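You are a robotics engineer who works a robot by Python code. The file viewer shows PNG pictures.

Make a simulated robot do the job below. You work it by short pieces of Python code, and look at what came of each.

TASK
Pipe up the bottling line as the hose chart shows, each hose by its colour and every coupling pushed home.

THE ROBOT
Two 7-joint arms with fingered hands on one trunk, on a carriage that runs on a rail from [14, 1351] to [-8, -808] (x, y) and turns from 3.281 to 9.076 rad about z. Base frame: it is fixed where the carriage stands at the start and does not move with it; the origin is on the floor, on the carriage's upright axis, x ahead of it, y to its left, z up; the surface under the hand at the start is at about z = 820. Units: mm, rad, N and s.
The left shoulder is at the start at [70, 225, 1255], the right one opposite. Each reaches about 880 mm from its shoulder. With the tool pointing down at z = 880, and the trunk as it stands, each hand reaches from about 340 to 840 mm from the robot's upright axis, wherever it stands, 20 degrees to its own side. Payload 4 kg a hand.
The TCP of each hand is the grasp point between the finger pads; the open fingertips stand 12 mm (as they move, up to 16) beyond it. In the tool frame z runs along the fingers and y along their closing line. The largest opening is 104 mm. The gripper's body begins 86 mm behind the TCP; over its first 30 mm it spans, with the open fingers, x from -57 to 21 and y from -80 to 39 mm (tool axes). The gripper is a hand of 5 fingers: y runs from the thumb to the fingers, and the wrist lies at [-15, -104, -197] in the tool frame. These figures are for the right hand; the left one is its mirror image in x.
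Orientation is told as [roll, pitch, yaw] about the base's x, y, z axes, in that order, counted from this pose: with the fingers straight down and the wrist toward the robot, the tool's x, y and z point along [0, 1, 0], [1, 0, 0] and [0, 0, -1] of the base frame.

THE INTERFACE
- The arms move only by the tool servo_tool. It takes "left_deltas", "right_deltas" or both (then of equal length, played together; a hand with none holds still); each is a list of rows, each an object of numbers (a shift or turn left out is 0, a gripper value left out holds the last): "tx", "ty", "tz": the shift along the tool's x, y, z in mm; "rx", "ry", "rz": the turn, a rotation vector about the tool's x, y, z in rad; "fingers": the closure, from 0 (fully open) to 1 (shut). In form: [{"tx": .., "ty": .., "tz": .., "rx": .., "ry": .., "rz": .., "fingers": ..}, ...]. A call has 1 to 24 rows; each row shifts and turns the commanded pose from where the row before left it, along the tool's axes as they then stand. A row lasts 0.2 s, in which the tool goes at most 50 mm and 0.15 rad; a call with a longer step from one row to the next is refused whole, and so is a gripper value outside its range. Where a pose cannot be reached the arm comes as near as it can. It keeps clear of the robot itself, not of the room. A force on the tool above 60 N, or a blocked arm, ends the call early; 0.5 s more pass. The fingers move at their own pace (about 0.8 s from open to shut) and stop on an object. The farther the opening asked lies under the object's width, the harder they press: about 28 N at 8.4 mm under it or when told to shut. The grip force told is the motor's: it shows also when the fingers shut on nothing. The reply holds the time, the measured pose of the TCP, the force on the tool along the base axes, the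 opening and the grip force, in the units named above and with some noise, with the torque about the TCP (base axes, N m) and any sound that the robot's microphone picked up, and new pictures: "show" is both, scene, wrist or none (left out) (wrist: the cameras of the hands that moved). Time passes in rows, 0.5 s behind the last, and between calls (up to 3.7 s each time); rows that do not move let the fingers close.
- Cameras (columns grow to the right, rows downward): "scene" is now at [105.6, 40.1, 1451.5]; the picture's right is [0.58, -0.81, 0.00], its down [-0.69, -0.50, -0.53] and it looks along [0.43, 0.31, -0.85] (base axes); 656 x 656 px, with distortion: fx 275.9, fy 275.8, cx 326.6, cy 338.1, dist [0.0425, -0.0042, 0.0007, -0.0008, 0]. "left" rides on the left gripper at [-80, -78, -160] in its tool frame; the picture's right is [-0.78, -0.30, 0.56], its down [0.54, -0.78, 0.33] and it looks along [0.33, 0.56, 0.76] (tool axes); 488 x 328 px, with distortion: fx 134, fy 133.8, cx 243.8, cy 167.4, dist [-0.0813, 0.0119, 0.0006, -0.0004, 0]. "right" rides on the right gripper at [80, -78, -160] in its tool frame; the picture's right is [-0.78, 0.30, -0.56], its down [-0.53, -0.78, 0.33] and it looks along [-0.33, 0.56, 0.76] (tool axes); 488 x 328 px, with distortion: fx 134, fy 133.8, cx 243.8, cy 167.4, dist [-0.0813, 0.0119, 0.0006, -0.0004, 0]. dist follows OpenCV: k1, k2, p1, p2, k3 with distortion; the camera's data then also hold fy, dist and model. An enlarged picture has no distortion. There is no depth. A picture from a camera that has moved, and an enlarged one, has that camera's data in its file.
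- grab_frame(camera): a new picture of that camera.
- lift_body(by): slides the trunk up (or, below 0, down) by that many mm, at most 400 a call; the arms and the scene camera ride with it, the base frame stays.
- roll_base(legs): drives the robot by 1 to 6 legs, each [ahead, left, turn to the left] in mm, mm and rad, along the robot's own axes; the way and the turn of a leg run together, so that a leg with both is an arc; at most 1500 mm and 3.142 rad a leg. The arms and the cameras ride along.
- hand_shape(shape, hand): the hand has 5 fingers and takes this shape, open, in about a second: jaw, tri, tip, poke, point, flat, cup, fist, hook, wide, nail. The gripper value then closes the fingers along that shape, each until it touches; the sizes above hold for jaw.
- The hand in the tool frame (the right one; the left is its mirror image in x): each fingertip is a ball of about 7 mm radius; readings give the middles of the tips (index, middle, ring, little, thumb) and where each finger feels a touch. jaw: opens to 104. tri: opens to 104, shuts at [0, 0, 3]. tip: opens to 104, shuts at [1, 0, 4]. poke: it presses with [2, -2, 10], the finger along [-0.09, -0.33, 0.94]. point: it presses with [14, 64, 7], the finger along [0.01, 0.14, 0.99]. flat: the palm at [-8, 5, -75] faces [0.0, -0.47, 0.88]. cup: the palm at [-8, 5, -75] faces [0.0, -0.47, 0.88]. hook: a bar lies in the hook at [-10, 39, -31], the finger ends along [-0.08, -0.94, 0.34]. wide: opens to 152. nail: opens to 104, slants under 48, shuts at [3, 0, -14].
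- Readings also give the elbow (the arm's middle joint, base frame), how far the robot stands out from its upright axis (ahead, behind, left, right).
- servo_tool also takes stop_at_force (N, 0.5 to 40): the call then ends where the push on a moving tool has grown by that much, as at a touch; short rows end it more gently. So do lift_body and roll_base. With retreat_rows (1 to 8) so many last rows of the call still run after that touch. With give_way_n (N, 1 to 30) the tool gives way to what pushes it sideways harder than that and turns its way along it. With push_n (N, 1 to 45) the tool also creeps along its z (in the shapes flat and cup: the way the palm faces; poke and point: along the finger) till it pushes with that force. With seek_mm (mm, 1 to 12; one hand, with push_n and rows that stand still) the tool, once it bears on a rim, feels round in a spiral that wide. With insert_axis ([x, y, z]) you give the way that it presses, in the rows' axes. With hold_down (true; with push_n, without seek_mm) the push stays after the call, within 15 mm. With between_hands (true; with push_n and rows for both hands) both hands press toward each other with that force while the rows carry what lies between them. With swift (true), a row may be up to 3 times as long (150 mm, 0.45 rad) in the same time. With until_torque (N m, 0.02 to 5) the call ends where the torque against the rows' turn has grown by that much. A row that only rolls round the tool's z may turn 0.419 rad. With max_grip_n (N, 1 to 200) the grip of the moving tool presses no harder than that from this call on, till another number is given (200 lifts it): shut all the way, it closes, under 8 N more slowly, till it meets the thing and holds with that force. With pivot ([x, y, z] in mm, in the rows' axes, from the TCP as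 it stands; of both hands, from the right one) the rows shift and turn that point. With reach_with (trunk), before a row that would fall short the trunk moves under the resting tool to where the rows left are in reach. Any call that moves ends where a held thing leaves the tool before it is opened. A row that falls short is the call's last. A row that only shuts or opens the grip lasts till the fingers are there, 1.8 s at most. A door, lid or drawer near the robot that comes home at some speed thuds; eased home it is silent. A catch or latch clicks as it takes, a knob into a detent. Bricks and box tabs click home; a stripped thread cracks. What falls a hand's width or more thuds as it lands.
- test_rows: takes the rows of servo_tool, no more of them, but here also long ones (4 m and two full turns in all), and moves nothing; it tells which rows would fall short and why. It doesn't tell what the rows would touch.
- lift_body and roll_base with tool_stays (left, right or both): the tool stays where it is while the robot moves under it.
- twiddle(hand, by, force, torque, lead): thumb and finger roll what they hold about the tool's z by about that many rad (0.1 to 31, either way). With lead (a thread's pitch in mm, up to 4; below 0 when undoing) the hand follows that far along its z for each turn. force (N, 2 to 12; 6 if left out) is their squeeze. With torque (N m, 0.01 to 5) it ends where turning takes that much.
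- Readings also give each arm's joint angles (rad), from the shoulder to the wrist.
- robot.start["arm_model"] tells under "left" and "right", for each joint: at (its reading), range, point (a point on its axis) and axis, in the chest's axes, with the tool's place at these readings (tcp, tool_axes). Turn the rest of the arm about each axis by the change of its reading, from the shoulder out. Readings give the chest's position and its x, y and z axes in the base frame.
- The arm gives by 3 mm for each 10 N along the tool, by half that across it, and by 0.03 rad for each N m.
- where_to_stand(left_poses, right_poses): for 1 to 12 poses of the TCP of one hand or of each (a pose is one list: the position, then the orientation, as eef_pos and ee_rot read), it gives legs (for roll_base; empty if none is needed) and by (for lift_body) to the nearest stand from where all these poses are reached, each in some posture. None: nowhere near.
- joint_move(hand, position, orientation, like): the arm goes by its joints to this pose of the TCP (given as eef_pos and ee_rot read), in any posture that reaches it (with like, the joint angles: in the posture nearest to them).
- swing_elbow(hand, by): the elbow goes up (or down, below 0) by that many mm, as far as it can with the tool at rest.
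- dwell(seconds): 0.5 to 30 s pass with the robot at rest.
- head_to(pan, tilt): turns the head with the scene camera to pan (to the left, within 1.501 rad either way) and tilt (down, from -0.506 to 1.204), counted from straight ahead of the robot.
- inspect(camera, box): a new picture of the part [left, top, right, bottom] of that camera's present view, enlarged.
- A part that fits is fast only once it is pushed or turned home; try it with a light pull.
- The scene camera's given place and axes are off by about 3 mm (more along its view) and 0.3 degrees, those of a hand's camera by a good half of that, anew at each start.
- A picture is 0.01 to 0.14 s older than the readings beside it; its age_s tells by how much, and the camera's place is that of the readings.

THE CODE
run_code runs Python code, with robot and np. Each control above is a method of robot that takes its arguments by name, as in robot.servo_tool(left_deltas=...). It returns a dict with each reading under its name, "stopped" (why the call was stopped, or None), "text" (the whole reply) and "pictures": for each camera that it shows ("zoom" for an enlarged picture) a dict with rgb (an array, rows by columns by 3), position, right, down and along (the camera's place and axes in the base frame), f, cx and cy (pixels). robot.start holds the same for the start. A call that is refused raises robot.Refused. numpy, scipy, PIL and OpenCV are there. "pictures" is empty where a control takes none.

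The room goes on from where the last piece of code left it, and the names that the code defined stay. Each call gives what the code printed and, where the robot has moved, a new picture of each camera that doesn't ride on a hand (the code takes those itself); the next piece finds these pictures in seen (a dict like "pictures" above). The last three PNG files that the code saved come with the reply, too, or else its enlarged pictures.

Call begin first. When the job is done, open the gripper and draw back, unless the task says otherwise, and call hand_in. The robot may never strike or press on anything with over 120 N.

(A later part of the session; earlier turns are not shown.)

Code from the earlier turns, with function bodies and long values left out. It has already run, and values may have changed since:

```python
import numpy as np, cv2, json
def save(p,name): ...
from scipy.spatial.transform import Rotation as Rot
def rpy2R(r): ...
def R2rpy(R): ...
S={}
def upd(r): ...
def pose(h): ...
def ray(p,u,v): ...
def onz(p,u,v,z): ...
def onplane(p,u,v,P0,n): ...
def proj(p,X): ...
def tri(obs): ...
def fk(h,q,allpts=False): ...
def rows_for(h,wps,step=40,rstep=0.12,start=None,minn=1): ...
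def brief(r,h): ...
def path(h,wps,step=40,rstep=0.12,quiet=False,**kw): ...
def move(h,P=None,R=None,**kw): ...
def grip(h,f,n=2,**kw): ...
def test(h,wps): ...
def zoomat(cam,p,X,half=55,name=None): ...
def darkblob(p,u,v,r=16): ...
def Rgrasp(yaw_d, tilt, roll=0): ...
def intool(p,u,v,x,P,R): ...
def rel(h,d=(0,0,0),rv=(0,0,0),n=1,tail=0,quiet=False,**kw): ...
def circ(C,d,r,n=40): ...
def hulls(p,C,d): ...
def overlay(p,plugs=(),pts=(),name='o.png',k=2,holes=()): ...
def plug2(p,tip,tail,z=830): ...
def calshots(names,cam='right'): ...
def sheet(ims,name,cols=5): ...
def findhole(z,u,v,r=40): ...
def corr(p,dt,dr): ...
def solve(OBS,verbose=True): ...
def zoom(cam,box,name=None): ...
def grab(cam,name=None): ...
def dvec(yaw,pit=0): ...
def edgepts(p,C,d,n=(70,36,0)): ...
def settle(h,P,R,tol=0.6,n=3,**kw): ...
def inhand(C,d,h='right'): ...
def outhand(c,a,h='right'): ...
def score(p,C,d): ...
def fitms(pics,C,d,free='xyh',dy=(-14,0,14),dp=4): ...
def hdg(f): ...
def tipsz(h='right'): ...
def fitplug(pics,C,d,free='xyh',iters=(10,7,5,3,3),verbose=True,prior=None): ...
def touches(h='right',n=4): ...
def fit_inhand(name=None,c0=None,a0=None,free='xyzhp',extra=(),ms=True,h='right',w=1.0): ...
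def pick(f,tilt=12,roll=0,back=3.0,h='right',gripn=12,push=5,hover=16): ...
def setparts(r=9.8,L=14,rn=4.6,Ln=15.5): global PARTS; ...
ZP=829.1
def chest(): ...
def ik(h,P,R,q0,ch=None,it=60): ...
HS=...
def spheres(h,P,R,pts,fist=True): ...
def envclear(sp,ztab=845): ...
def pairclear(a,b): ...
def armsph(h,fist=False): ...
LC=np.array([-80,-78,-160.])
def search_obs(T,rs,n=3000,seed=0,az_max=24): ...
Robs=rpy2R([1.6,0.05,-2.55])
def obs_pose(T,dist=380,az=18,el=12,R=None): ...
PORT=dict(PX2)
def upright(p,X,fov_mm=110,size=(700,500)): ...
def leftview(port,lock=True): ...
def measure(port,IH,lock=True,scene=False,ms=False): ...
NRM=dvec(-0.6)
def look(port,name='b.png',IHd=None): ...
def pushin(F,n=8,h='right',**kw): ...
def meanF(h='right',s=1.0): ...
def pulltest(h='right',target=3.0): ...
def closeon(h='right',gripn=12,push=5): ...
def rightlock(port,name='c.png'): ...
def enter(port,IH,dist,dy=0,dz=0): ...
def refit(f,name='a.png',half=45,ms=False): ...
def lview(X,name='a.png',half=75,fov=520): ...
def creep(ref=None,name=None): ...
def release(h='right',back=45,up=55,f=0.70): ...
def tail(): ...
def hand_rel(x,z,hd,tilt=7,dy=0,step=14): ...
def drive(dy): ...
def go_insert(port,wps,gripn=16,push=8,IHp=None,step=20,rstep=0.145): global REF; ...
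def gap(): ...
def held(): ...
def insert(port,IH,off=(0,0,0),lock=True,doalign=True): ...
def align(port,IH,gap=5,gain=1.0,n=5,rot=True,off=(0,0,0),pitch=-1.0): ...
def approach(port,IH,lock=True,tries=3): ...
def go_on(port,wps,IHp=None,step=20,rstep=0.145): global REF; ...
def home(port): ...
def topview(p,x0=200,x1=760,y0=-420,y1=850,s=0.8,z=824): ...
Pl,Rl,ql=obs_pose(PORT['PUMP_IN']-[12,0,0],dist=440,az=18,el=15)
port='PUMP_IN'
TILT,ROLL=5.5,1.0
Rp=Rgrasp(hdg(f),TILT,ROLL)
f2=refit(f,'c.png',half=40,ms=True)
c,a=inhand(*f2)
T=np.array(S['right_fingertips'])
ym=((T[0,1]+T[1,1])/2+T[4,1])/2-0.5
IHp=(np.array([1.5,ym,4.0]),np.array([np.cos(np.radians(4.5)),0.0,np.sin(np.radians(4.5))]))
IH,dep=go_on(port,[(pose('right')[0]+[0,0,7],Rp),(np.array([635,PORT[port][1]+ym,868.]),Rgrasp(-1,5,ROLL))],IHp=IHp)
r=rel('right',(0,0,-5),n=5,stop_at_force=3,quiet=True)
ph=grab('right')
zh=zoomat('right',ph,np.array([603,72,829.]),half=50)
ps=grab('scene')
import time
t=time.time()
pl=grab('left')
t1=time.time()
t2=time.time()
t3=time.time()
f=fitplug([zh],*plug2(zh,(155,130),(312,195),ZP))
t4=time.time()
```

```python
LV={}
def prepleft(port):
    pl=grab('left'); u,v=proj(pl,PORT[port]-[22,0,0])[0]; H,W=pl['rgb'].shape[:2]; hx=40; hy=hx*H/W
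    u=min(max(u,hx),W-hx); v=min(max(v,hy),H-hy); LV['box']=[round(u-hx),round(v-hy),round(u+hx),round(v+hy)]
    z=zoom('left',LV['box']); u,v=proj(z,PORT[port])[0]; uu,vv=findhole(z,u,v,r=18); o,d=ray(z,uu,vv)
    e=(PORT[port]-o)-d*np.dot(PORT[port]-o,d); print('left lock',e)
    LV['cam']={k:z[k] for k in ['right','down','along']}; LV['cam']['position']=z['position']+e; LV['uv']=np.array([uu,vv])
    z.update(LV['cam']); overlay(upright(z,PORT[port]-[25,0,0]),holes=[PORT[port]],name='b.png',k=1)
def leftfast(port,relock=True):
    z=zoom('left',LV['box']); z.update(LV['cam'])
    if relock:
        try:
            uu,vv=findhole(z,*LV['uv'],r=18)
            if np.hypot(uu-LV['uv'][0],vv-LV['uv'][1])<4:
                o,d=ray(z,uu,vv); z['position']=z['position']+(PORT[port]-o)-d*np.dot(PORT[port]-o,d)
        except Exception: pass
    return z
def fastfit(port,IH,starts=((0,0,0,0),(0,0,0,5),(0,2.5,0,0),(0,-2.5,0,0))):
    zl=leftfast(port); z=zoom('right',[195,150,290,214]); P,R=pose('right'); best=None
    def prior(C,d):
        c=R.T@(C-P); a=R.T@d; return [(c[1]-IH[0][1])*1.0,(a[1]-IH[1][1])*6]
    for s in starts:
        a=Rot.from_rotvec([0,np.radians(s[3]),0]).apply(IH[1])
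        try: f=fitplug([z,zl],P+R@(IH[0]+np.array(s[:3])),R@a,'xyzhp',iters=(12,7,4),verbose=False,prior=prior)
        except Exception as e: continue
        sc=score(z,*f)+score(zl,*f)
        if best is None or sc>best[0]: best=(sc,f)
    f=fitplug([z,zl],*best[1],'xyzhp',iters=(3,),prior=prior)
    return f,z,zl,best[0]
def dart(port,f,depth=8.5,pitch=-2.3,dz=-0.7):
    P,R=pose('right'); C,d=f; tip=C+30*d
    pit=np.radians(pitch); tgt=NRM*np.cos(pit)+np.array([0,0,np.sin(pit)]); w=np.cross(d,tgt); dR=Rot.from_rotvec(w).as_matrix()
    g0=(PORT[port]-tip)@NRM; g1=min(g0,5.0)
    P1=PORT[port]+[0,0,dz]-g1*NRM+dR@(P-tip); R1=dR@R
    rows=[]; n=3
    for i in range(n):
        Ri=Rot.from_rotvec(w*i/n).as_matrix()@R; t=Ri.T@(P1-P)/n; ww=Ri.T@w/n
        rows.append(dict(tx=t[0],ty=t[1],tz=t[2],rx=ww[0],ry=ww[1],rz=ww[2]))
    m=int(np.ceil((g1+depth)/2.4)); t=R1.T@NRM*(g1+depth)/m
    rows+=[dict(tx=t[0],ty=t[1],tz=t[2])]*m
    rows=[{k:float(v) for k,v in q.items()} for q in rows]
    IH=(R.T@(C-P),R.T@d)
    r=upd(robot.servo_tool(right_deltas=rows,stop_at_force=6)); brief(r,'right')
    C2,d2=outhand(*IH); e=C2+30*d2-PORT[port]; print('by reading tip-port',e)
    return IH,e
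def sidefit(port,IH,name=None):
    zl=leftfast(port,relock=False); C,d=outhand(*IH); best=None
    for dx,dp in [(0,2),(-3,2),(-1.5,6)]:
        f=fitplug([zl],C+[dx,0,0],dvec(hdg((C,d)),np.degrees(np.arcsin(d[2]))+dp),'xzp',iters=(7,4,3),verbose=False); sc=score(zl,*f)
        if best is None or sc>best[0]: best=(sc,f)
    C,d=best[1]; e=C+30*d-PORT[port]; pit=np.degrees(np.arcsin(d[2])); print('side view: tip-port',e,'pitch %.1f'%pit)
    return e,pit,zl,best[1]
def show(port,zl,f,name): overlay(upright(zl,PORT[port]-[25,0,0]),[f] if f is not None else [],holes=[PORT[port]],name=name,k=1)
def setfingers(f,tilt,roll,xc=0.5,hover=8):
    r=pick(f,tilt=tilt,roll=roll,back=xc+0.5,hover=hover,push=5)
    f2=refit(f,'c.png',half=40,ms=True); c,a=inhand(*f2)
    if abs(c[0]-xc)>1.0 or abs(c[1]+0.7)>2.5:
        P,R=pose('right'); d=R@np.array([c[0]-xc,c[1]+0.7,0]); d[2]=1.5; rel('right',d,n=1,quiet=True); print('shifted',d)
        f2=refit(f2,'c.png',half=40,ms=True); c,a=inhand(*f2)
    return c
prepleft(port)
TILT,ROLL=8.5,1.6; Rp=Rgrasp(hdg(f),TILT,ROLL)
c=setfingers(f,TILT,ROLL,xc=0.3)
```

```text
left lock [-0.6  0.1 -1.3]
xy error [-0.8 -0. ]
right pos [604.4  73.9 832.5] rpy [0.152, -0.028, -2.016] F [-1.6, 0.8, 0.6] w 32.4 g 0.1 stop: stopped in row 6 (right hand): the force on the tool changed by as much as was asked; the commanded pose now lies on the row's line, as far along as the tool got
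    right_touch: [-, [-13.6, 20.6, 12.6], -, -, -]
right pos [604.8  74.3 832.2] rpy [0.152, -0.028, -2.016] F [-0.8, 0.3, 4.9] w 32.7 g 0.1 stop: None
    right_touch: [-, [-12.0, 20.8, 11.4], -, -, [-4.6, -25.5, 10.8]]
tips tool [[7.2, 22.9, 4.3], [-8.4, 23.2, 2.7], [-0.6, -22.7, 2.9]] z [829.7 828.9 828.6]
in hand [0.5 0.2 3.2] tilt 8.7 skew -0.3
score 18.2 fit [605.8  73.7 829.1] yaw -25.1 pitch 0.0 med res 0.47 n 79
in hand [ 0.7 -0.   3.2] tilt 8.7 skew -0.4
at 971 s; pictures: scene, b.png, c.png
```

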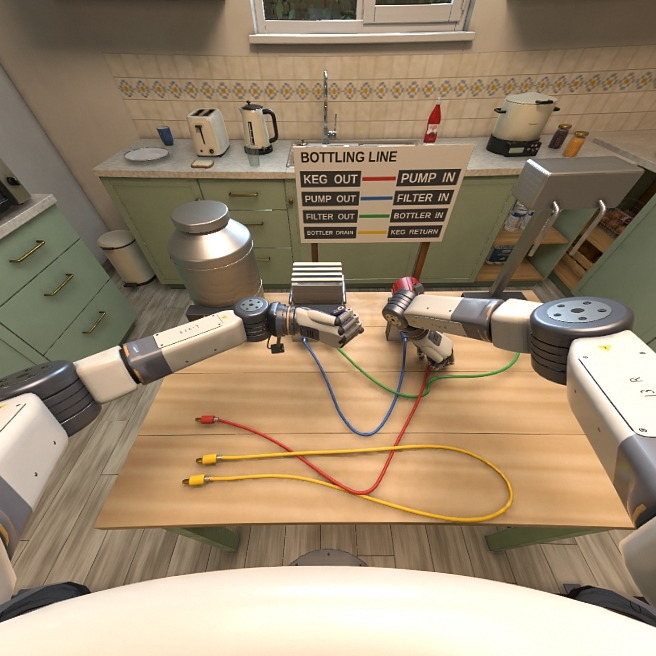

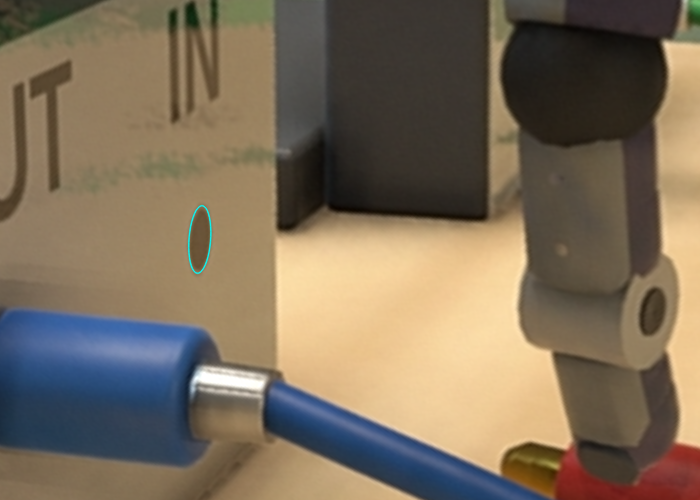

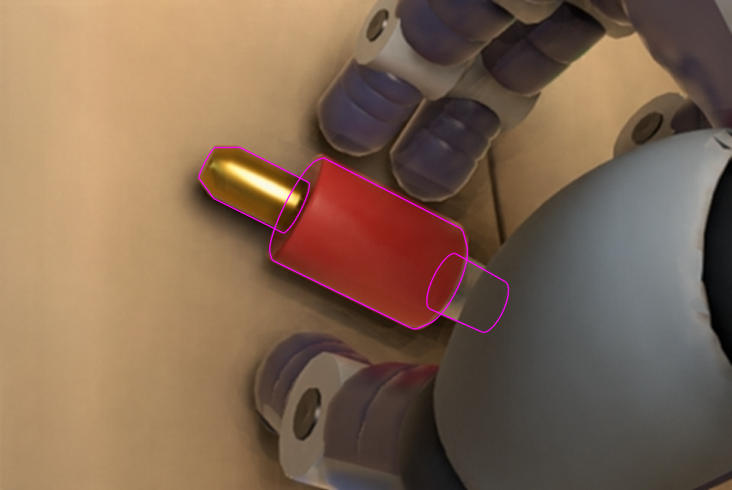

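```python
def putback(P,R):
    path('right',[(pose('right')[0]+[-16,0,-2],pose('right')[1]),(P+[0,0,5],R)],step=15,rstep=0.12)
    rel('right',(0,0,-6),n=5,stop_at_force=3,quiet=True); grip('right',0.70,n=2,max_grip_n=200)
def oneshot(port,c,tilt,roll,gripn=18,via=(),rollp=None,push=True):
    Pb,Rb=pose('right'); closeon(gripn=gripn,push=4.5); t0=S['time_s']
    if not held(): print('no grip'); return False
    T=np.array(S['right_fingertips']); ym=((T[0,1]+T[1,1])/2+T[4,1])/2-0.5
    IH=(np.array([c[0]+2.0,ym-1.2,4.5]),np.array([np.cos(np.radians(tilt-1)),0.02,np.sin(np.radians(tilt-1))]))
    R1=Rgrasp(0.5,tilt-1,roll if rollp is None else rollp); P1=PORT[port]-11.5*NRM-R1@(IH[0]+30*IH[1])
    rows=rows_for('right',[(pose('right')[0]+[0,0,6],pose('right')[1])]+list(via)+[(P1,R1)],20,0.145)+[{}]
    r=upd(robot.servo_tool(right_deltas=rows)); brief(r,'right')
    if r['stopped'] or not held(): print('lost'); return False
    f,z,zl,sc=fastfit(port,IH); C,d=f; e=C+30*d-PORT[port]; ih=inhand(*f); pit=np.degrees(np.arcsin(d[2]))
    print('t %.1f score %.1f tip-port'%(S['time_s']-t0,sc),e)
    global DBG; DBG=dict(f=f,z=z,zl=zl)
    def pics():
        overlay(z,[f],name='a.png',k=1.5); show(port,zl,f,'b.png')
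    if abs(hdg(f))>10 or abs(pit)>9 or np.hypot(e[1],e[2])>7 or e[0]>-4:
        print('odd'); putback(Pb,Rb); pics(); return False
    IH,e=dart(port,f); print('t %.1f'%(S['time_s']-t0)); DBG['IH']=IH
    e,pit,z2,f2=sidefit(port,IH)
    if e[0]<3.0 or not held():
        print('not entered'); putback(Pb,Rb); pics(); show(port,z2,f2,'c.png'); return False
    if abs(pit+0.5)>1.5:
        dzz=float(np.clip(26*np.tan(np.radians(pit+0.5)),-3,3.5)); rel('right',(0.5,0,dzz),n=1,quiet=True); print('raised',dzz)
        e,pit,z2,f2=sidefit(port,IH)
    if pit>3.5 or not push:
        print('pitched'); pics(); show(port,z2,f2,'c.png'); return False
    r=upd(robot.servo_tool(right_deltas=[{'fingers':1.0}],max_grip_n=25))
    r=pushin(10,n=7); ok='snap' in r['text']
    e,pit,z2,f2=sidefit(port,IH)
    if abs(pit)<4 and held():
        r=pushin(18,n=10); ok=ok or 'snap' in r['text']; z2=leftfast(port,False); f2=None
    pics(); show(port,z2,f2,'c.png'); return ok
ok=oneshot(port,c,TILT,ROLL); print(ok)
```

```text
right pos [605.7  73.2 832.5] rpy [0.152, -0.028, -2.016] F [0.6, 0.3, 4.0] w 31.3 g 0.0 stop: None
    right_touch: [-, [-13.1, 21.5, 11.1], -, -, [-6.0, -25.2, 11.9]]
tips tool [[7.2, 22.9, 4.3], [-8.8, 22.1, 3.5], [-0.6, -22.7, 2.9]] z [830.  828.3 828.9]
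right pos [606.   73.7 832.9] rpy [0.152, -0.028, -2.016] F [-0.4, -1.0, 2.9] w 15.3 g 17.9 stop: None
    right_touch: [[8.4, 10.1, 4.2], [-10.2, 9.6, 5.1], -, -, [0.0, -9.0, 2.9]]
tips tool [[8.3, 14.4, 4.1], [-10.0, 14.2, 3.0], [0.0, -14.0, 3.1]] z [830.5 828.8 829.4]
right pos [636.5  67.2 865.8] rpy [0.124, -0.027, -1.555] F [0.1, 0.2, -1.0] w 15.4 g 12.6 stop: None
    right_touch: [[8.3, 10.1, 2.9], [-8.8, 9.5, 3.6], -, -, [0.1, -8.6, 3.1]]
fit [636.   68.6 862.7] yaw -1.6 pitch -2.1 med res 0.47 n 129
in hand [-0.8 -1.5  3. ] tilt 9.3 skew 2.4
t 1.4 score 27.7 tip-port [-15.9   0.2  -2.3]
right pos [658.3  65.6 867.3] rpy [0.12, -0.025, -1.539] F [-6.5, 0.4, -0.3] w 14.4 g 17.9 stop: None
    right_touch: [[8.2, 9.8, 2.5], [-9.6, 9.3, 2.6], -, -, [-2.0, -9.6, 3.1]]
by reading tip-port [ 5.9 -0.9 -0.9]
t 5.4
side view: tip-port [ 6.  -0.9 -0.7] pitch 1.7
raised 0.9980871276785759
side view: tip-port [ 7.6 -0.7 -0.2] pitch 0.3
right pos [663.6  65.2 868.4] rpy [0.118, -0.024, -1.538] F [-8.8, -0.8, -0.5] w 13.2 g 25.3 stop: None
    right_touch: [[8.5, 9.2, 3.2], [-7.4, 9.0, 3.1], -, -, [-1.1, -9.5, 2.9]]
moved [ 4.  -0.9  1.3] mean [-6.35, -0.14, -1.57]
chest position: [2.2, 375.8, 1257.9]
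chest axes: [[0.9998, -0.0197, 0.0011], [0.0197, 0.9998, 0.0002], [-0.0011, -0.0002, 1.0]]
head pan, tilt: [0.002, 0.848]
side view: tip-port [11.6 -1.3 -0.9] pitch -0.4
right pos [665.1  65.3 867.9] rpy [0.117, -0.023, -1.546] F [-16.2, 1.5, -0.7] w 12.9 g 24.7 stop: None
    right_touch: [[8.2, 9.3, 2.9], [-9.0, 8.9, 3.1], -, -, [-1.8, -9.4, 1.8]]
moved [ 1.5  0.1 -0.5] mean [-14.99, 0.77, -1.04]
chest position: [-0.2, 375.8, 1257.8]
chest axes: [[0.9998, -0.0196, 0.0023], [0.0196, 0.9998, -0.0001], [-0.0023, 0.0001, 1.0]]
head pan, tilt: [0.002, 0.848]
False
at 984 s; pictures: scene, a.png, b.png, c.png
```

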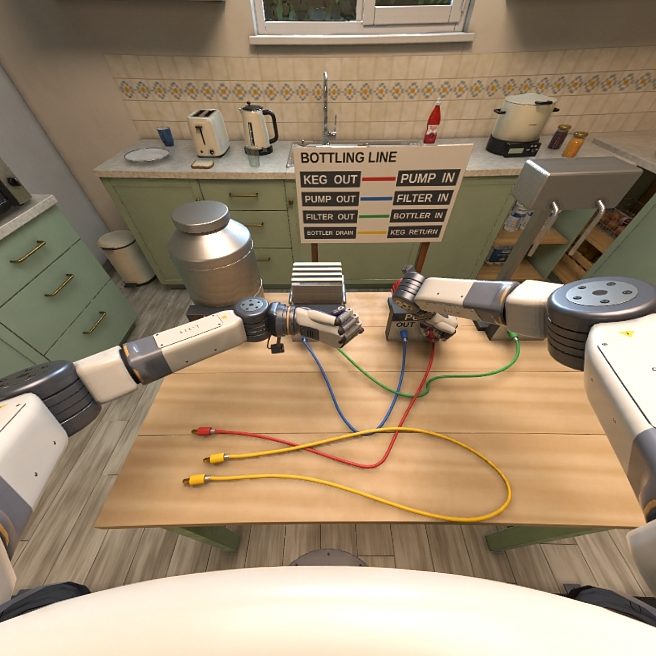

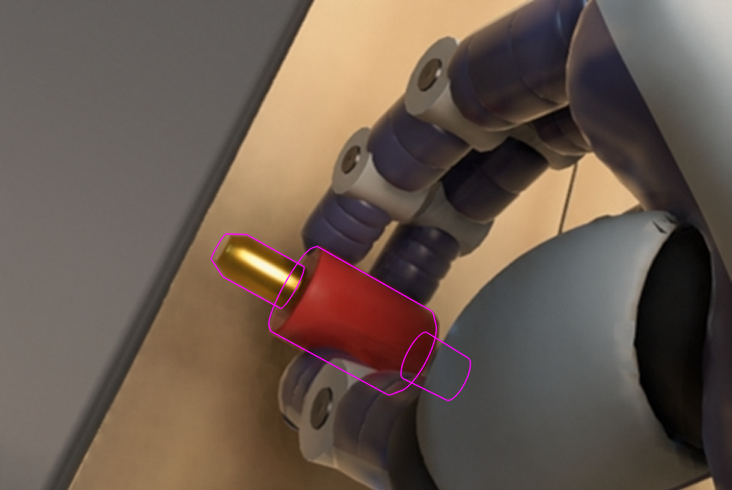

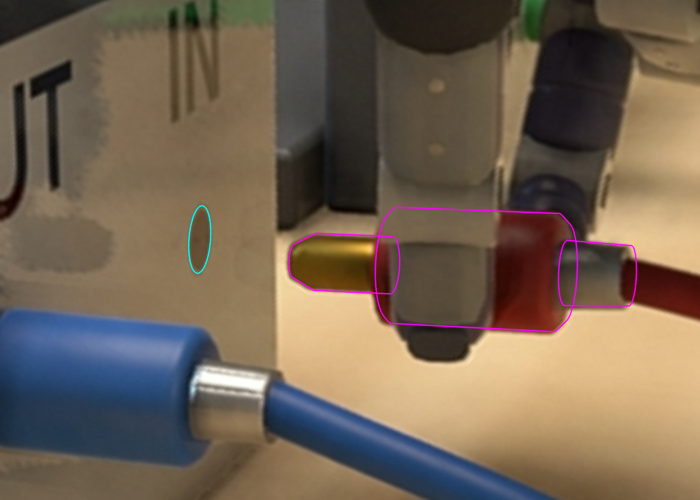

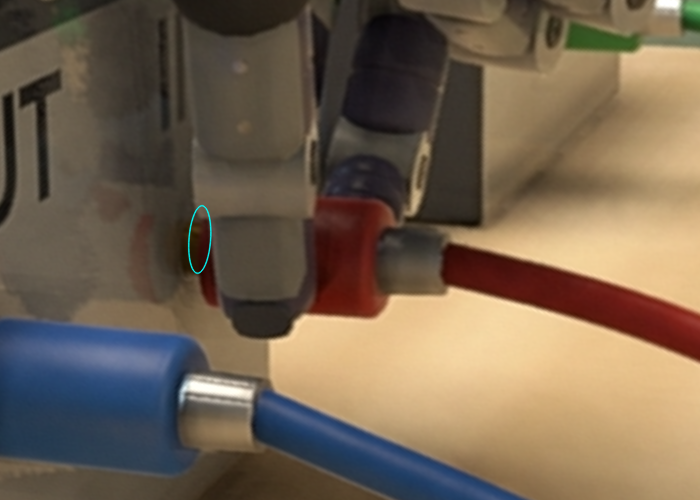

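```python
IH=DBG['IH']
for i in range(8):
    F=meanF('right',0.5); print('F',F,pose('right')[0])
    if F[0]>-0.7: break
    d=-min(max(-F[0]*0.2,0.4),2.5)
    rel('right',NRM*d+np.array([0,np.clip(F[1]*0.1,-.5,.5),np.clip(F[2]*0.15,-.5,.5)]),n=1,quiet=True)
prepleft_=LV.copy()
e,pit,z2,f2=sidefit(port,IH); show(port,z2,f2,'c.png')
```

```text
F [-16.3   1.1  -1.4] [665.1  65.3 867.9]
F [-12.9   1.2  -0.9] [664.9  65.3 867.7]
F [-7.9  0.3 -1.5] [665.2  64.3 867. ]
F [-5.5  0.4 -0.1] [664.9  64.4 866.9]
F [-2.6  0.2 -0.7] [665.2  64.7 866.8]
F [-2.   0.1 -0.3] [663.1  66.6 868. ]
F [-0.5  0.2 -0.2] [663.4  66.8 868.1]
side view: tip-port [11.6  0.3  0.3] pitch 0.4
at 991 s; pictures: scene, c.png
```

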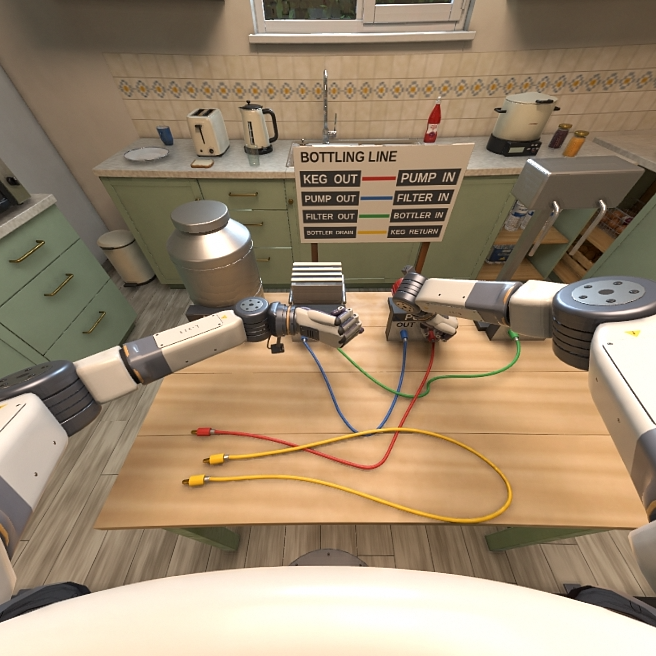

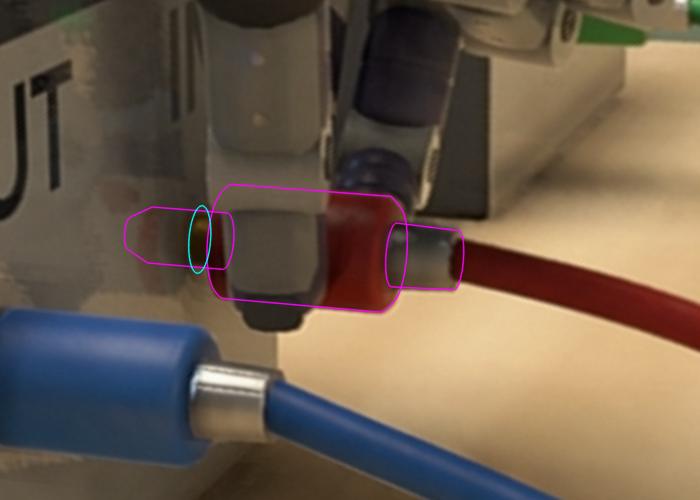

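```python
def regrip_home(port,C,tilt=11.5,roll=1.0,ih=(3.0,-1.0,3.0),hd=-2.0):
    grip('right',0.76,n=1,max_grip_n=200)
    R1=Rgrasp(hd,tilt,roll); P1=C-R1@np.array(ih)
    move('right',P1,R1,step=3,rstep=0.04,quiet=True); upd(robot.dwell(seconds=0.5)); e=P1-pose('right')[0]; print('err',e)
    if np.linalg.norm(e)>1.2: rel('right',e*0.7,n=1,quiet=True)
    z2=leftfast(port,False); show(port,z2,None,'a.png')
    grip('right',1.0,n=2,max_grip_n=25); print('gap',gap())
    if not held(): return False
    r=pushin(10,n=6); ok='snap' in r['text']
    r=pushin(18,n=10); ok=ok or 'snap' in r['text']
    z2=leftfast(port,False); show(port,z2,None,'c.png'); return ok
C=PORT[port]+(e[0]-30)*NRM; C[1]=f2[0][1]
ok=regrip_home(port,C); print(ok)
```

```text
right pos [663.3  66.8 868.1] rpy [0.122, -0.022, -1.535] F [-1.0, -0.1, -0.1] w 25.0 g 0.0 stop: None
    right_touch: [[15.0, 29.5, -9.2], -, -, -, -]
err [-1.2  1.2 -0.6]
right pos [659.2  67.2 865.4] rpy [0.2, -0.021, -1.608] F [-2.4, 0.5, -0.1] w 13.9 g 24.4 stop: None
    right_touch: [[8.2, 10.1, 2.5], [-7.2, 9.1, 2.2], -, -, [-0.1, -9.2, 2.2]]
gap 27.75
right pos [660.9  66.7 867.3] rpy [0.195, -0.021, -1.61] F [-9.4, -0.4, -0.5] w 13.9 g 25.2 stop: None
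    right_touch: [[7.7, 9.1, 3.3], [-7.7, 9.3, 1.6], -, -, [-0.3, -10.3, 1.5]]
moved [ 1.7 -0.5  1.9] mean [-6.77, 0.6, -0.22]
chest position: [2.0, 374.3, 1258.6]
chest axes: [[0.9998, -0.0197, 0.001], [0.0197, 0.9998, 0.0001], [-0.001, -0.0001, 1.0]]
head pan, tilt: [0.002, 0.848]
right pos [667.3  66.6 864.5] rpy [0.191, -0.021, -1.61] F [-17.7, 0.4, 0.8] w 13.8 g 25.3 stop: None
    right_touch: [[7.1, 9.0, 3.1], [-8.4, 9.4, 2.4], -, -, [-0.8, -9.2, 0.5]]
    heard: snap
moved [ 6.4 -0.1 -2.8] mean [-12.99, 0.23, -0.11]
chest axes: [[0.9998, -0.0197, 0.0023], [0.0197, 0.9998, 0.0], [-0.0023, 0.0, 1.0]]
head pan, tilt: [0.002, 0.848]
heard: snap
True
at 1000 s; pictures: scene, a.png, c.png
```

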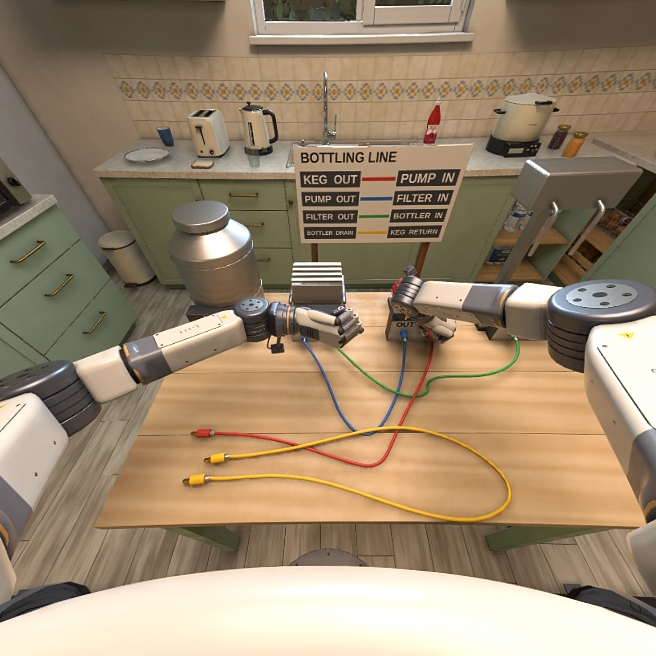

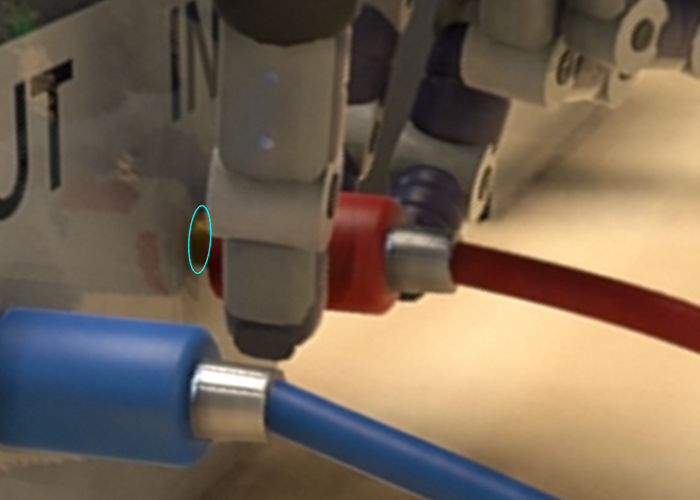

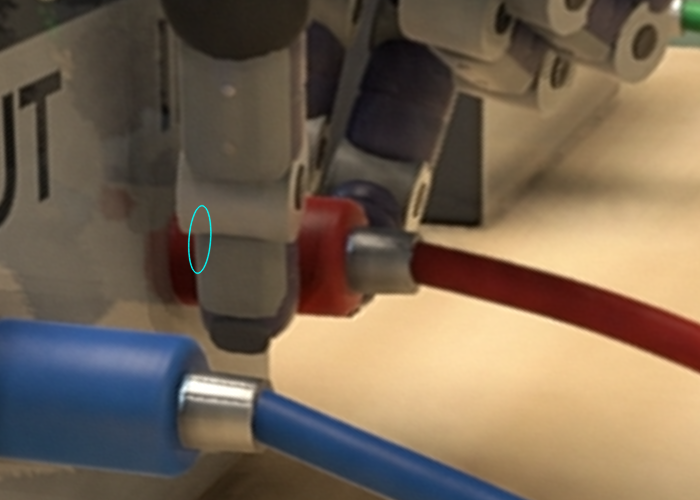

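```python
pulltest(); release(); look(port,'c.png')
move('right',np.array([520,60,1000.]),Rgrasp(15,5,0),step=35)
by=S['robot x, y, heading'][1]
path('left',[(Pl+[0,130,60],Rl),(np.array([430,by+420,1200.]),Rl)],step=45)
ps=grab('scene'); save(topview(ps,y0=-200),'b.png')
```

```text
F [-16.6   1.4  -0.4] [668.4  66.9 864.9]
  F [-10.1   0.4  -0.1] [668.1  66.9 864.8]
  F [-7.6 -0.5 -1.9] [668.   67.  864.9]
  F [-3.9 -0.2 -0.1] [667.4  66.7 865.7]
  F [-1.9 -0.4  0. ] [667.2  66.7 865.8]
  F [-0.8  0.1 -0.1] [667.4  66.6 865.8]
  F [ 3.8 -0.5 -0.2] [666.9  66.7 865.8]
right pos [666.1  66.6 866.2] rpy [0.201, -0.021, -1.608] F [-1.1, -0.3, -0.1] w 32.8 g 0.0 stop: None
    right_touch: [[15.6, 22.5, 5.4], -, -, -, -]
right pos [620.9  68.2 920. ] rpy [0.201, -0.021, -1.608] F [0.1, -0.1, -0.8] w 33.5 g 0.0 stop: None
right pos [521.1  60.  999.8] rpy [0.091, -0.002, -1.311] F [1.1, 0.9, 0.6] w 33.5 g 0.0 stop: None
left pos [ 428.9  792.9 1201.2] rpy [1.599, 0.053, -2.55] F [-0.4, -0.3, 0.6] w 0.0 g 0.2 stop: None
at 1017 s; pictures: scene, c.png, b.png
```

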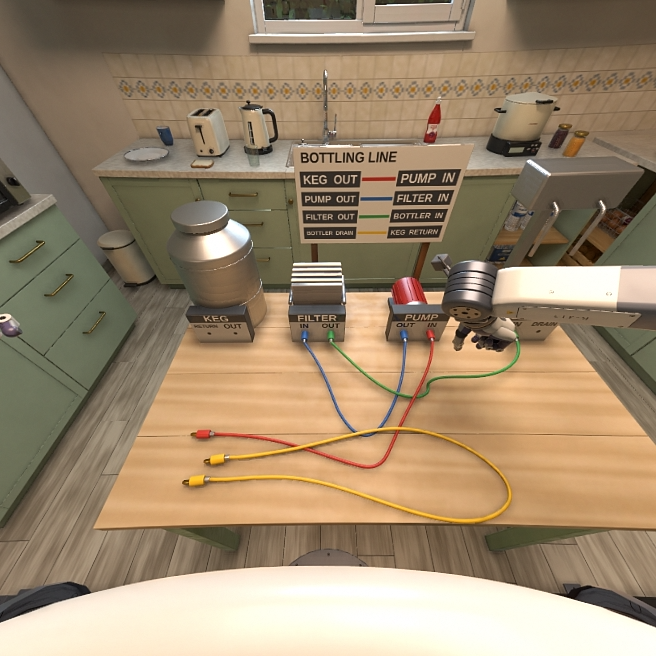

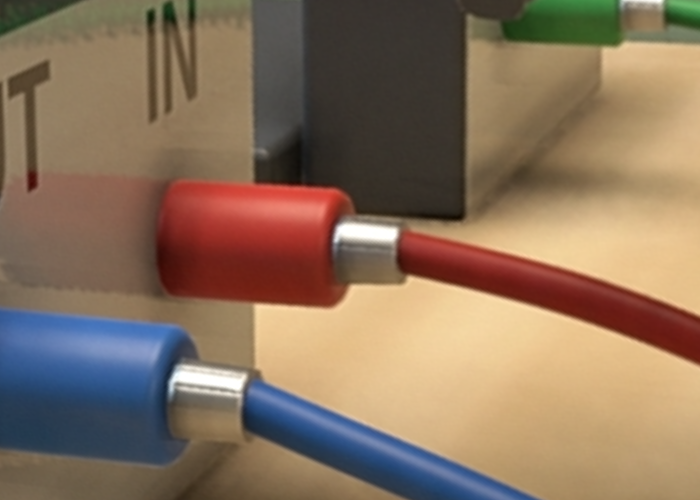

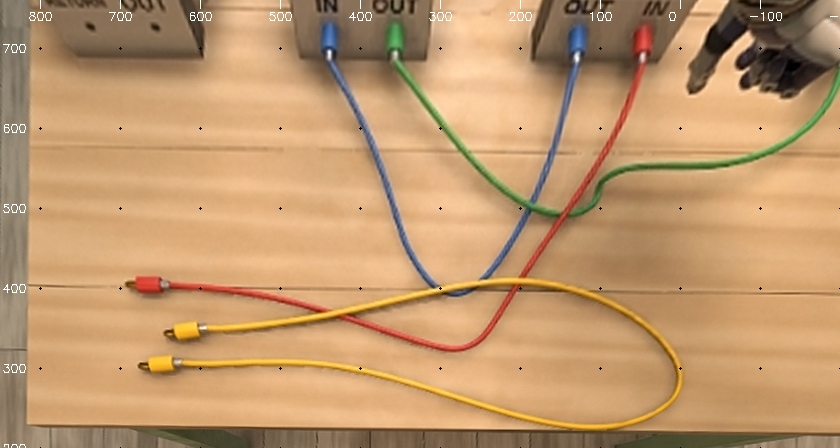

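```python
def kegclear(P,R):
    cam=P+R@np.array([84,-85,-169.]); return np.hypot(cam[0]-830,cam[1]-674)-118-26
def ch_at(y,yaw=0,z=1258): 
    A=Rot.from_euler('z',yaw,degrees=True).as_matrix(); return np.array([3+0.0102*y*1.0,y,z]),A
qR0=[1.6,0.45,-2.1,1.3,-1.8,1.6,-0.5]; qL0=[1.23,0.6,-1.64,1.56,0.06,0.65,-0.48]
for port_,roll_ in [('KEG_OUT',24),('KEG_RET',2)]:
  for by,yaw,zc in [(900,0,1258),(980,0,1258),(1050,0,1258),(980,0,1150),(900,-15,1258),(950,-15,1258)]:
    ch=ch_at(by,yaw,zc); out=[]
    R=Rgrasp(0,8,roll_); P=PORT[port_]-20*NRM-R@np.array([0.5,-1,4.])
    q,pts=ik('right',P,R,qR0,ch)
    T=PORT[port_]-[12,0,0]; az,el=np.radians([22,6]); cam=T+430*np.array([-np.sin(az)*np.cos(el),np.cos(az)*np.cos(el),np.sin(el)]); PLq=cam-Robs@LC
    qL,ptsL=ik('left',PLq,Robs,qL0,ch)
    s='%s base %d yaw %d z %d keg %.0f'%(port_,by,yaw,zc,kegclear(P,R))
    if q is not None: s+=' R'+str(np.round(q,2).tolist())
    if qL is not None: s+=' L'+str(np.round(qL,2).tolist())+' ymax %.0f'%(spheres('left',PLq,Robs,ptsL)[:,[1,3]].sum(1).max())
    if q is not None and qL is not None: s+=' pair %.0f'%pairclear(spheres('right',P,R,pts),spheres('left',PLq,Robs,ptsL))
    print(s)
print(HS)
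```

```text
KEG_OUT base 900 yaw 0 z 1258 keg 11 R[1.41, 0.09, -2.29, 0.87, -2.0, 1.66, -0.58] L[1.08, 0.65, -1.64, 1.55, 0.03, 0.72, -0.61] ymax 1384 pair 38
KEG_OUT base 980 yaw 0 z 1258 keg 11 R[1.45, 0.26, -2.32, 0.98, -2.06, 1.58, -0.59] L[1.08, 0.47, -1.63, 1.49, 0.04, 0.6, -0.61] ymax 1409 pair 36
KEG_OUT base 1050 yaw 0 z 1258 keg 11 R[1.46, 0.38, -2.34, 1.0, -2.12, 1.49, -0.63] L[1.07, 0.29, -1.63, 1.38, 0.05, 0.53, -0.61] ymax 1421 pair 31
KEG_OUT base 980 yaw 0 z 1150 keg 11 R[1.68, 0.36, -2.29, 1.22, -2.03, 1.71, -0.64] L[1.29, 0.54, -1.63, 1.68, 0.07, 0.48, -0.43] ymax 1430 pair 38
KEG_OUT base 900 yaw -15 z 1258 keg 11 L[0.92, 1.02, -1.52, 1.76, 0.14, 0.66, -0.76] ymax 1396
KEG_OUT base 950 yaw -15 z 1258 keg 11 L[0.93, 0.9, -1.5, 1.74, 0.13, 0.56, -0.75] ymax 1415
KEG_RET base 900 yaw 0 z 1258 keg 22 R[1.47, 0.17, -2.11, 1.0, -1.88, 1.51, -0.56] L[1.09, 0.81, -1.65, 1.55, 0.03, 0.87, -0.61] ymax 1425 pair 90
KEG_RET base 980 yaw 0 z 1258 keg 22 R[1.5, 0.34, -2.14, 1.11, -1.93, 1.44, -0.6] L[1.08, 0.64, -1.64, 1.54, 0.03, 0.72, -0.61] ymax 1461 pair 90
KEG_RET base 1050 yaw 0 z 1258 keg 22 R[1.51, 0.47, -2.17, 1.14, -1.96, 1.37, -0.66] L[1.08, 0.48, -1.63, 1.49, 0.04, 0.61, -0.61] ymax 1483 pair 90
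KEG_RET base 980 yaw 0 z 1150 keg 22 R[1.7, 0.42, -2.1, 1.27, -1.86, 1.59, -0.64] L[1.3, 0.73, -1.65, 1.74, 0.06, 0.61, -0.43] ymax 1484 pair 90
KEG_RET base 900 yaw -15 z 1258 keg 22 L[0.92, 1.18, -1.54, 1.74, 0.14, 0.84, -0.77] ymax 1432
KEG_RET base 950 yaw -15 z 1258 keg 22 R[1.37, -0.18, -2.1, 0.57, -1.92, 1.42, -0.86] L[0.92, 1.07, -1.53, 1.76, 0.14, 0.72, -0.77] ymax 1460 pair 90
[[  15.    0.  -45.   42.]
 [  15.    0.  -85.   48.]
 [  15.  -40. -115.   45.]
 [  15.  -70. -155.   50.]
 [  15. -104. -197.   62.]
 [ -84.  -85. -170.   28.]
 [ -40.  -85. -170.   20.]]
at 1017 s; pictures: none, as the robot has not moved
```

```python
by=S['robot x, y, heading'][1]
Ppark=np.array([470,by+90,1130.])
r=test('left',[(Ppark,Robs)])
move('left',Ppark,Robs,step=45)
print('left ymax rel base',armsph('left',True)[:,[1,3]].sum(1).max()-by,'pair',pairclear(armsph('left',True),armsph('right')),'xmax',armsph('left',True)[:,[0,3]].sum(1).max(),armsph('right')[:,[0,3]].sum(1).max())
move('right',np.array([450,by-220,1000.]),Rgrasp(50,5,0),step=35)
print('xmax',armsph('right')[:,[0,3]].sum(1).max(),'pair',pairclear(armsph('left',True),armsph('right')))
drive(760-by)
ps=grab('scene'); z1=zoomat('scene',ps,np.array([370,650,829.]),half=48); save(z1['rgb'],'a.png')
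```

```text
every row is in reach
left fingertips at the last pose, as now bent (base frame): [[443.0, 517.0, 1122.0], [444.0, 518.0, 1137.0], [443.0, 524.0, 1153.0], [440.0, 527.0, 1165.0], [447.0, 472.0, 1108.0]]
left pos [ 469.7  464.5 1131.2] rpy [1.599, 0.053, -2.55] F [0.1, 0.4, -0.9] w 0.0 g 0.1 stop: None
left ymax rel base 595.47354301272 pair 249.16099137291377 xmax 507.4334137673189 594.8799034510379
right pos [ 446.1  154.1 1001. ] rpy [0.087, 0.0, -0.694] F [0.4, 0.9, 0.6] w 33.5 g 0.0 stop: None
xmax 503.45833529915933 pair 173.7198482038385
base [8.9, 754.0, -0.027] hand [ 450.2  528.3 1001.6] stop None g 0.1 33.5 F [-0.7, -0.5, 0.0]
at 1023 s; pictures: scene, a.png
```

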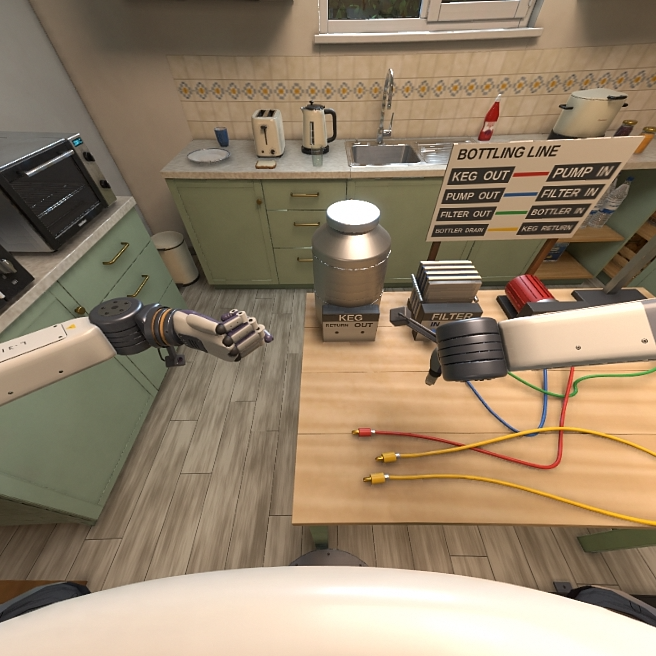

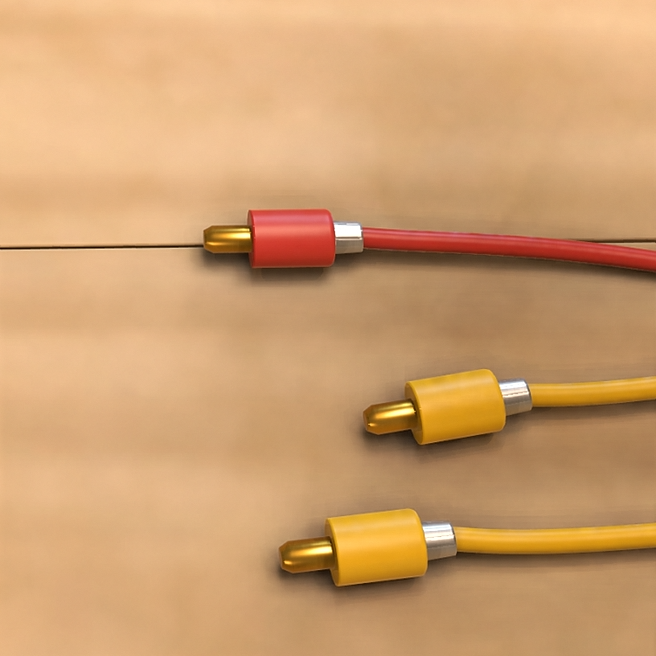

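```python
f=fitplug([z1],*plug2(z1,(204,239),(363,238),ZP))
TILT,ROLL=4,0.7; Rp=Rgrasp(hdg(f),TILT,ROLL); Pp=np.array([*f[0][:2],833])
W=[(Pp+[3,0,14],Rp),(np.array([435,672,856.]),Rgrasp(76,8,0.7)),(np.array([520,710,865.]),Rgrasp(58,10,0.7)),(np.array([600,715,865.]),Rgrasp(45,10,0.7)),(np.array([600,655,855.]),Rgrasp(28,7,0.7)),(np.array([598,645,835.]),Rgrasp(25,4,0.7))]
r=test('right',[(Pp+[0,-5,35],Rp),(Pp,Rp)]+W)
q=np.array(S['right_joint angles']); spL=armsph('left',True)
for P,R in [(Pp,Rp)]+W:
    q2,pts=ik('right',P,R,q)
    if q2 is None: print('no ik'); continue
    q=q2; print('pair %.0f keg %.0f'%(pairclear(spheres('right',P,R,pts),spL),kegclear(P,R)))
```

```text
plug [401.  659.2 829.1] heading 89.1 len 54.6
fit [401.3 659.5 829.1] yaw 89.6 pitch 0.0 med res 0.47 n 79
every row is in reach
right fingertips at the last pose, as now bent (base frame): [[616.0, 628.0, 831.0], [600.0, 621.0, 830.0], [568.0, 640.0, 888.0], [557.0, 636.0, 893.0], [588.0, 667.0, 832.0]]
no ik
no ik
pair 118 keg 327
pair 57 keg 234
pair 52 keg 146
pair 84 keg 89
pair 99 keg 75
at 1023 s; pictures: scene
```

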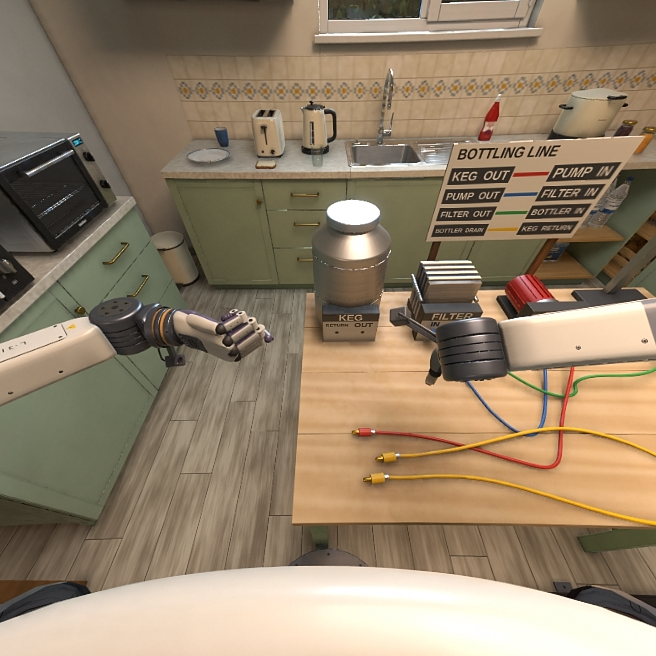

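```python
rel('left',(20,0,50),n=2,quiet=True)
move('right',Pp+[0,-5,35],Rp,step=35,quiet=True)
f=refit(f,'a.png',half=50,ms=True)
c=setfingers(f,TILT,ROLL,xc=-0.3,hover=12)
closeon(gripn=22,push=5); print(gap())
REF=zoom('right',[195,150,290,214])
if held():
    r=path('right',W[:4],step=25,rstep=0.12); creep()
    r=path('right',W[4:],step=25,rstep=0.12); creep(name='a.png'); print(gap())
ps=grab('scene'); save(topview(ps,y0=-100),'c.png')
```

```text
score 16.3 fit [399.4 659.1 829.1] yaw 89.3 pitch 0.0 med res 0.49 n 74
xy error [-0.7  0.9]
right pos [400.  659.9 833.2] rpy [0.071, -0.012, -0.009] F [0.3, 0.3, 3.0] w 29.6 g 0.1 stop: stopped in row 9 (right hand): the force on the tool changed by as much as was asked; the commanded pose now lies on the row's line, as far along as the tool got
    right_touch: [-, [-13.4, 20.4, 11.1], -, -, [1.0, -25.5, 12.8]]
right pos [400.2 659.5 833. ] rpy [0.071, -0.012, -0.009] F [0.9, 1.5, 6.1] w 30.2 g 0.1 stop: None
    right_touch: [-, [-12.4, 21.7, 12.1], -, -, [0.4, -26.2, 12.2]]
tips tool [[9.5, 23.7, 3.6], [-9.3, 21.3, 4.0], [-0.2, -22.6, 3.4]] z [830.4 828.6 829.3]
in hand [-0.7 -0.8  3.9] tilt 4.1 skew 0.2
score 14.6 fit [402.3 658.8 829.1] yaw 89.0 pitch 0.0 med res 0.48 n 78
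in hand [-0.9  2.   3.9] tilt 4.1 skew 0.4
shifted [ 2.7 -0.7  1.5]
score 14.9 fit [401.8 659.1 829.1] yaw 88.9 pitch 0.0 med res 0.50 n 79
in hand [ 1.5 -1.3  3.8] tilt 4.1 skew 0.6
right pos [403.1 657.8 832.6] rpy [0.07, -0.015, -0.008] F [0.7, -0.8, 6.5] w 29.8 g 0.0 stop: None
    right_touch: [-, [-13.2, 19.7, 11.9], -, -, [-0.1, -25.1, 12.7]]
tips tool [[9.5, 23.7, 3.6], [-9.3, 21.3, 4.0], [0.3, -23.5, 3.6]] z [830.  828.3 828.7]
right pos [402.1 657.8 832. ] rpy [0.07, -0.011, -0.009] F [-2.8, 0.3, 4.2] w 11.6 g 21.4 stop: None
    right_touch: [[7.8, 6.3, 3.9], [-8.8, 7.0, 2.6], -, -, [-0.1, -14.2, 5.6]]
tips tool [[7.5, 11.5, 4.3], [-9.4, 12.7, 2.8], [0.8, -17.3, 3.5]] z [828.4 828.7 828.4]
29.4
right pos [599.3 714.7 863.6] rpy [0.175, -0.018, -0.786] F [-0.1, -0.4, -0.7] w 9.6 g 22.2 stop: None
    right_touch: [[9.2, 5.6, 4.0], [-9.3, 8.1, 2.9], -, -, [-1.1, -12.1, 2.8]]
nipple shift px [ 1.4 -1. ] grip 22.2 w 9.6
right pos [598.  646.6 834.6] rpy [0.072, -0.008, -1.135] F [-0.1, -0.6, 0.3] w 9.8 g 22.0 stop: None
    right_touch: [[8.3, 5.6, 3.4], [-10.0, 6.8, 3.2], -, -, [0.2, -12.2, 2.8]]
nipple shift px [3.2 4.6] grip 22.0 w 9.8
27.450000000000003
at 1043 s; pictures: scene, a.png, c.png
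```

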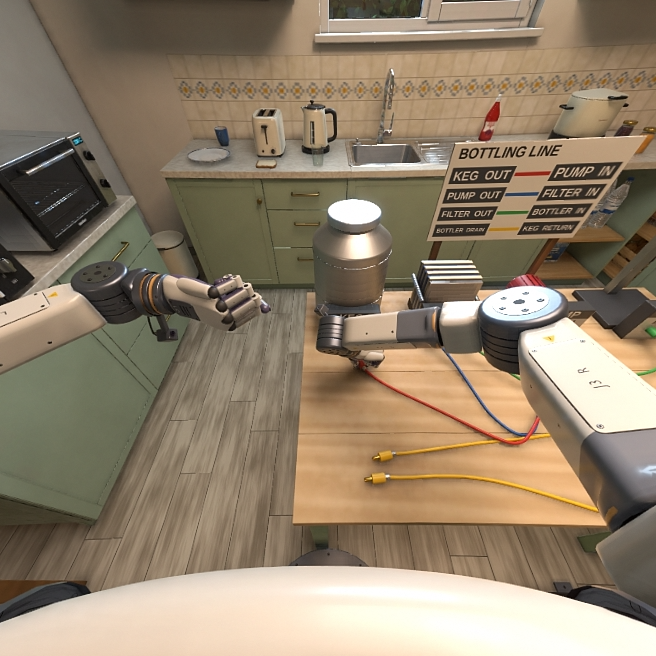

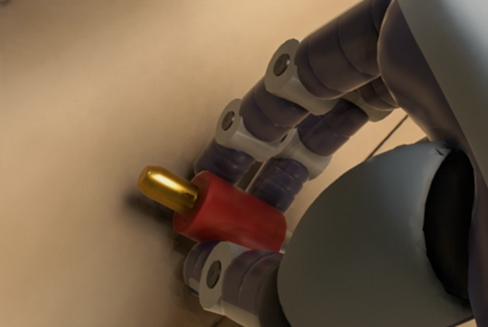

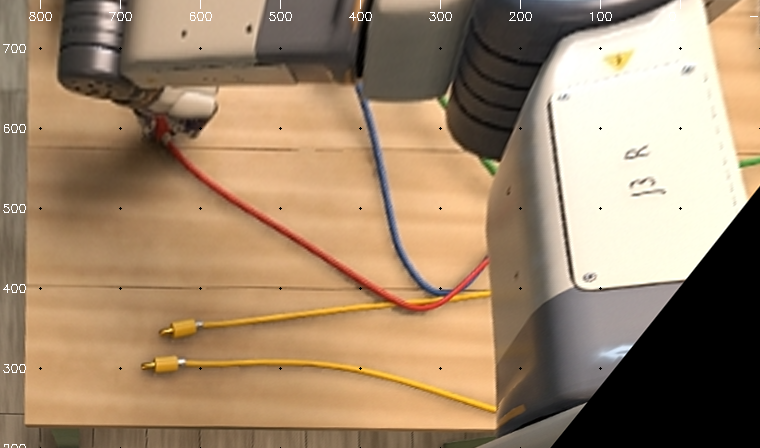

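```python
r=rel('right',(0,0,-4),n=4,stop_at_force=3,quiet=True); grip('right',0.70,n=2,max_grip_n=200)
rel('right',(-5,0,45),n=3,quiet=True)
ph=grab('right'); f=(np.array([598,648,ZP]),dvec(40)); zh=zoomat('right',ph,f[0],half=50); save(zh['rgb'],'a.png')
by=S['robot x, y, heading'][1]
move('right',np.array([520,430,1000.]),Rgrasp(15,6,0),step=35)
Ppark=np.array([520,by+10,1130.])
r=test('left',[(Ppark,Robs)]); move('left',Ppark,Robs,step=45)
ym_=armsph('left',True)[:,[1,3]].sum(1).max()-by
print('left ymax rel base',ym_,'pair',pairclear(armsph('left',True),armsph('right')),'xmax',armsph('left',True)[:,[0,3]].sum(1).max(),armsph('right')[:,[0,3]].sum(1).max(),S['left_elbow'])
ps=grab('scene'); save(topview(ps,y0=-100),'c.png')
for u,v in [(135,198),(0,285),(75,240)]: print(onz(ps,u,v,900.))
```

```text
right pos [598.3 646.6 833. ] rpy [0.072, -0.01, -1.137] F [-0.5, 0.3, 1.2] w 33.2 g 0.0 stop: None
    right_touch: [-, [-11.3, 21.9, 11.6], -, -, -]
right pos [519.8 431.8 998.1] rpy [0.101, -0.001, -1.306] F [0.3, -1.0, 0.2] w 32.4 g 0.0 stop: None
every row is in reach
left fingertips at the last pose, as now bent (base frame): [[492.0, 817.0, 1124.0], [493.0, 818.0, 1139.0], [491.0, 824.0, 1155.0], [488.0, 827.0, 1167.0], [495.0, 772.0, 1110.0]]
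left pos [ 517.9  768.8 1130.7] rpy [1.604, 0.05, -2.554] F [0.3, 0.6, 0.2] w 0.0 g 0.0 stop: None
left ymax rel base 544.076577435975 pair 184.9573049690793 xmax 556.5725445207588 589.4236485691387 [283.1, 1230.8, 1155.7]
[1537.3 1633.3  900. ]
[ 880.2 1760.7  900. ]
[1154.2 1692.1  900. ]
at 1051 s; pictures: scene, a.png, c.png
```

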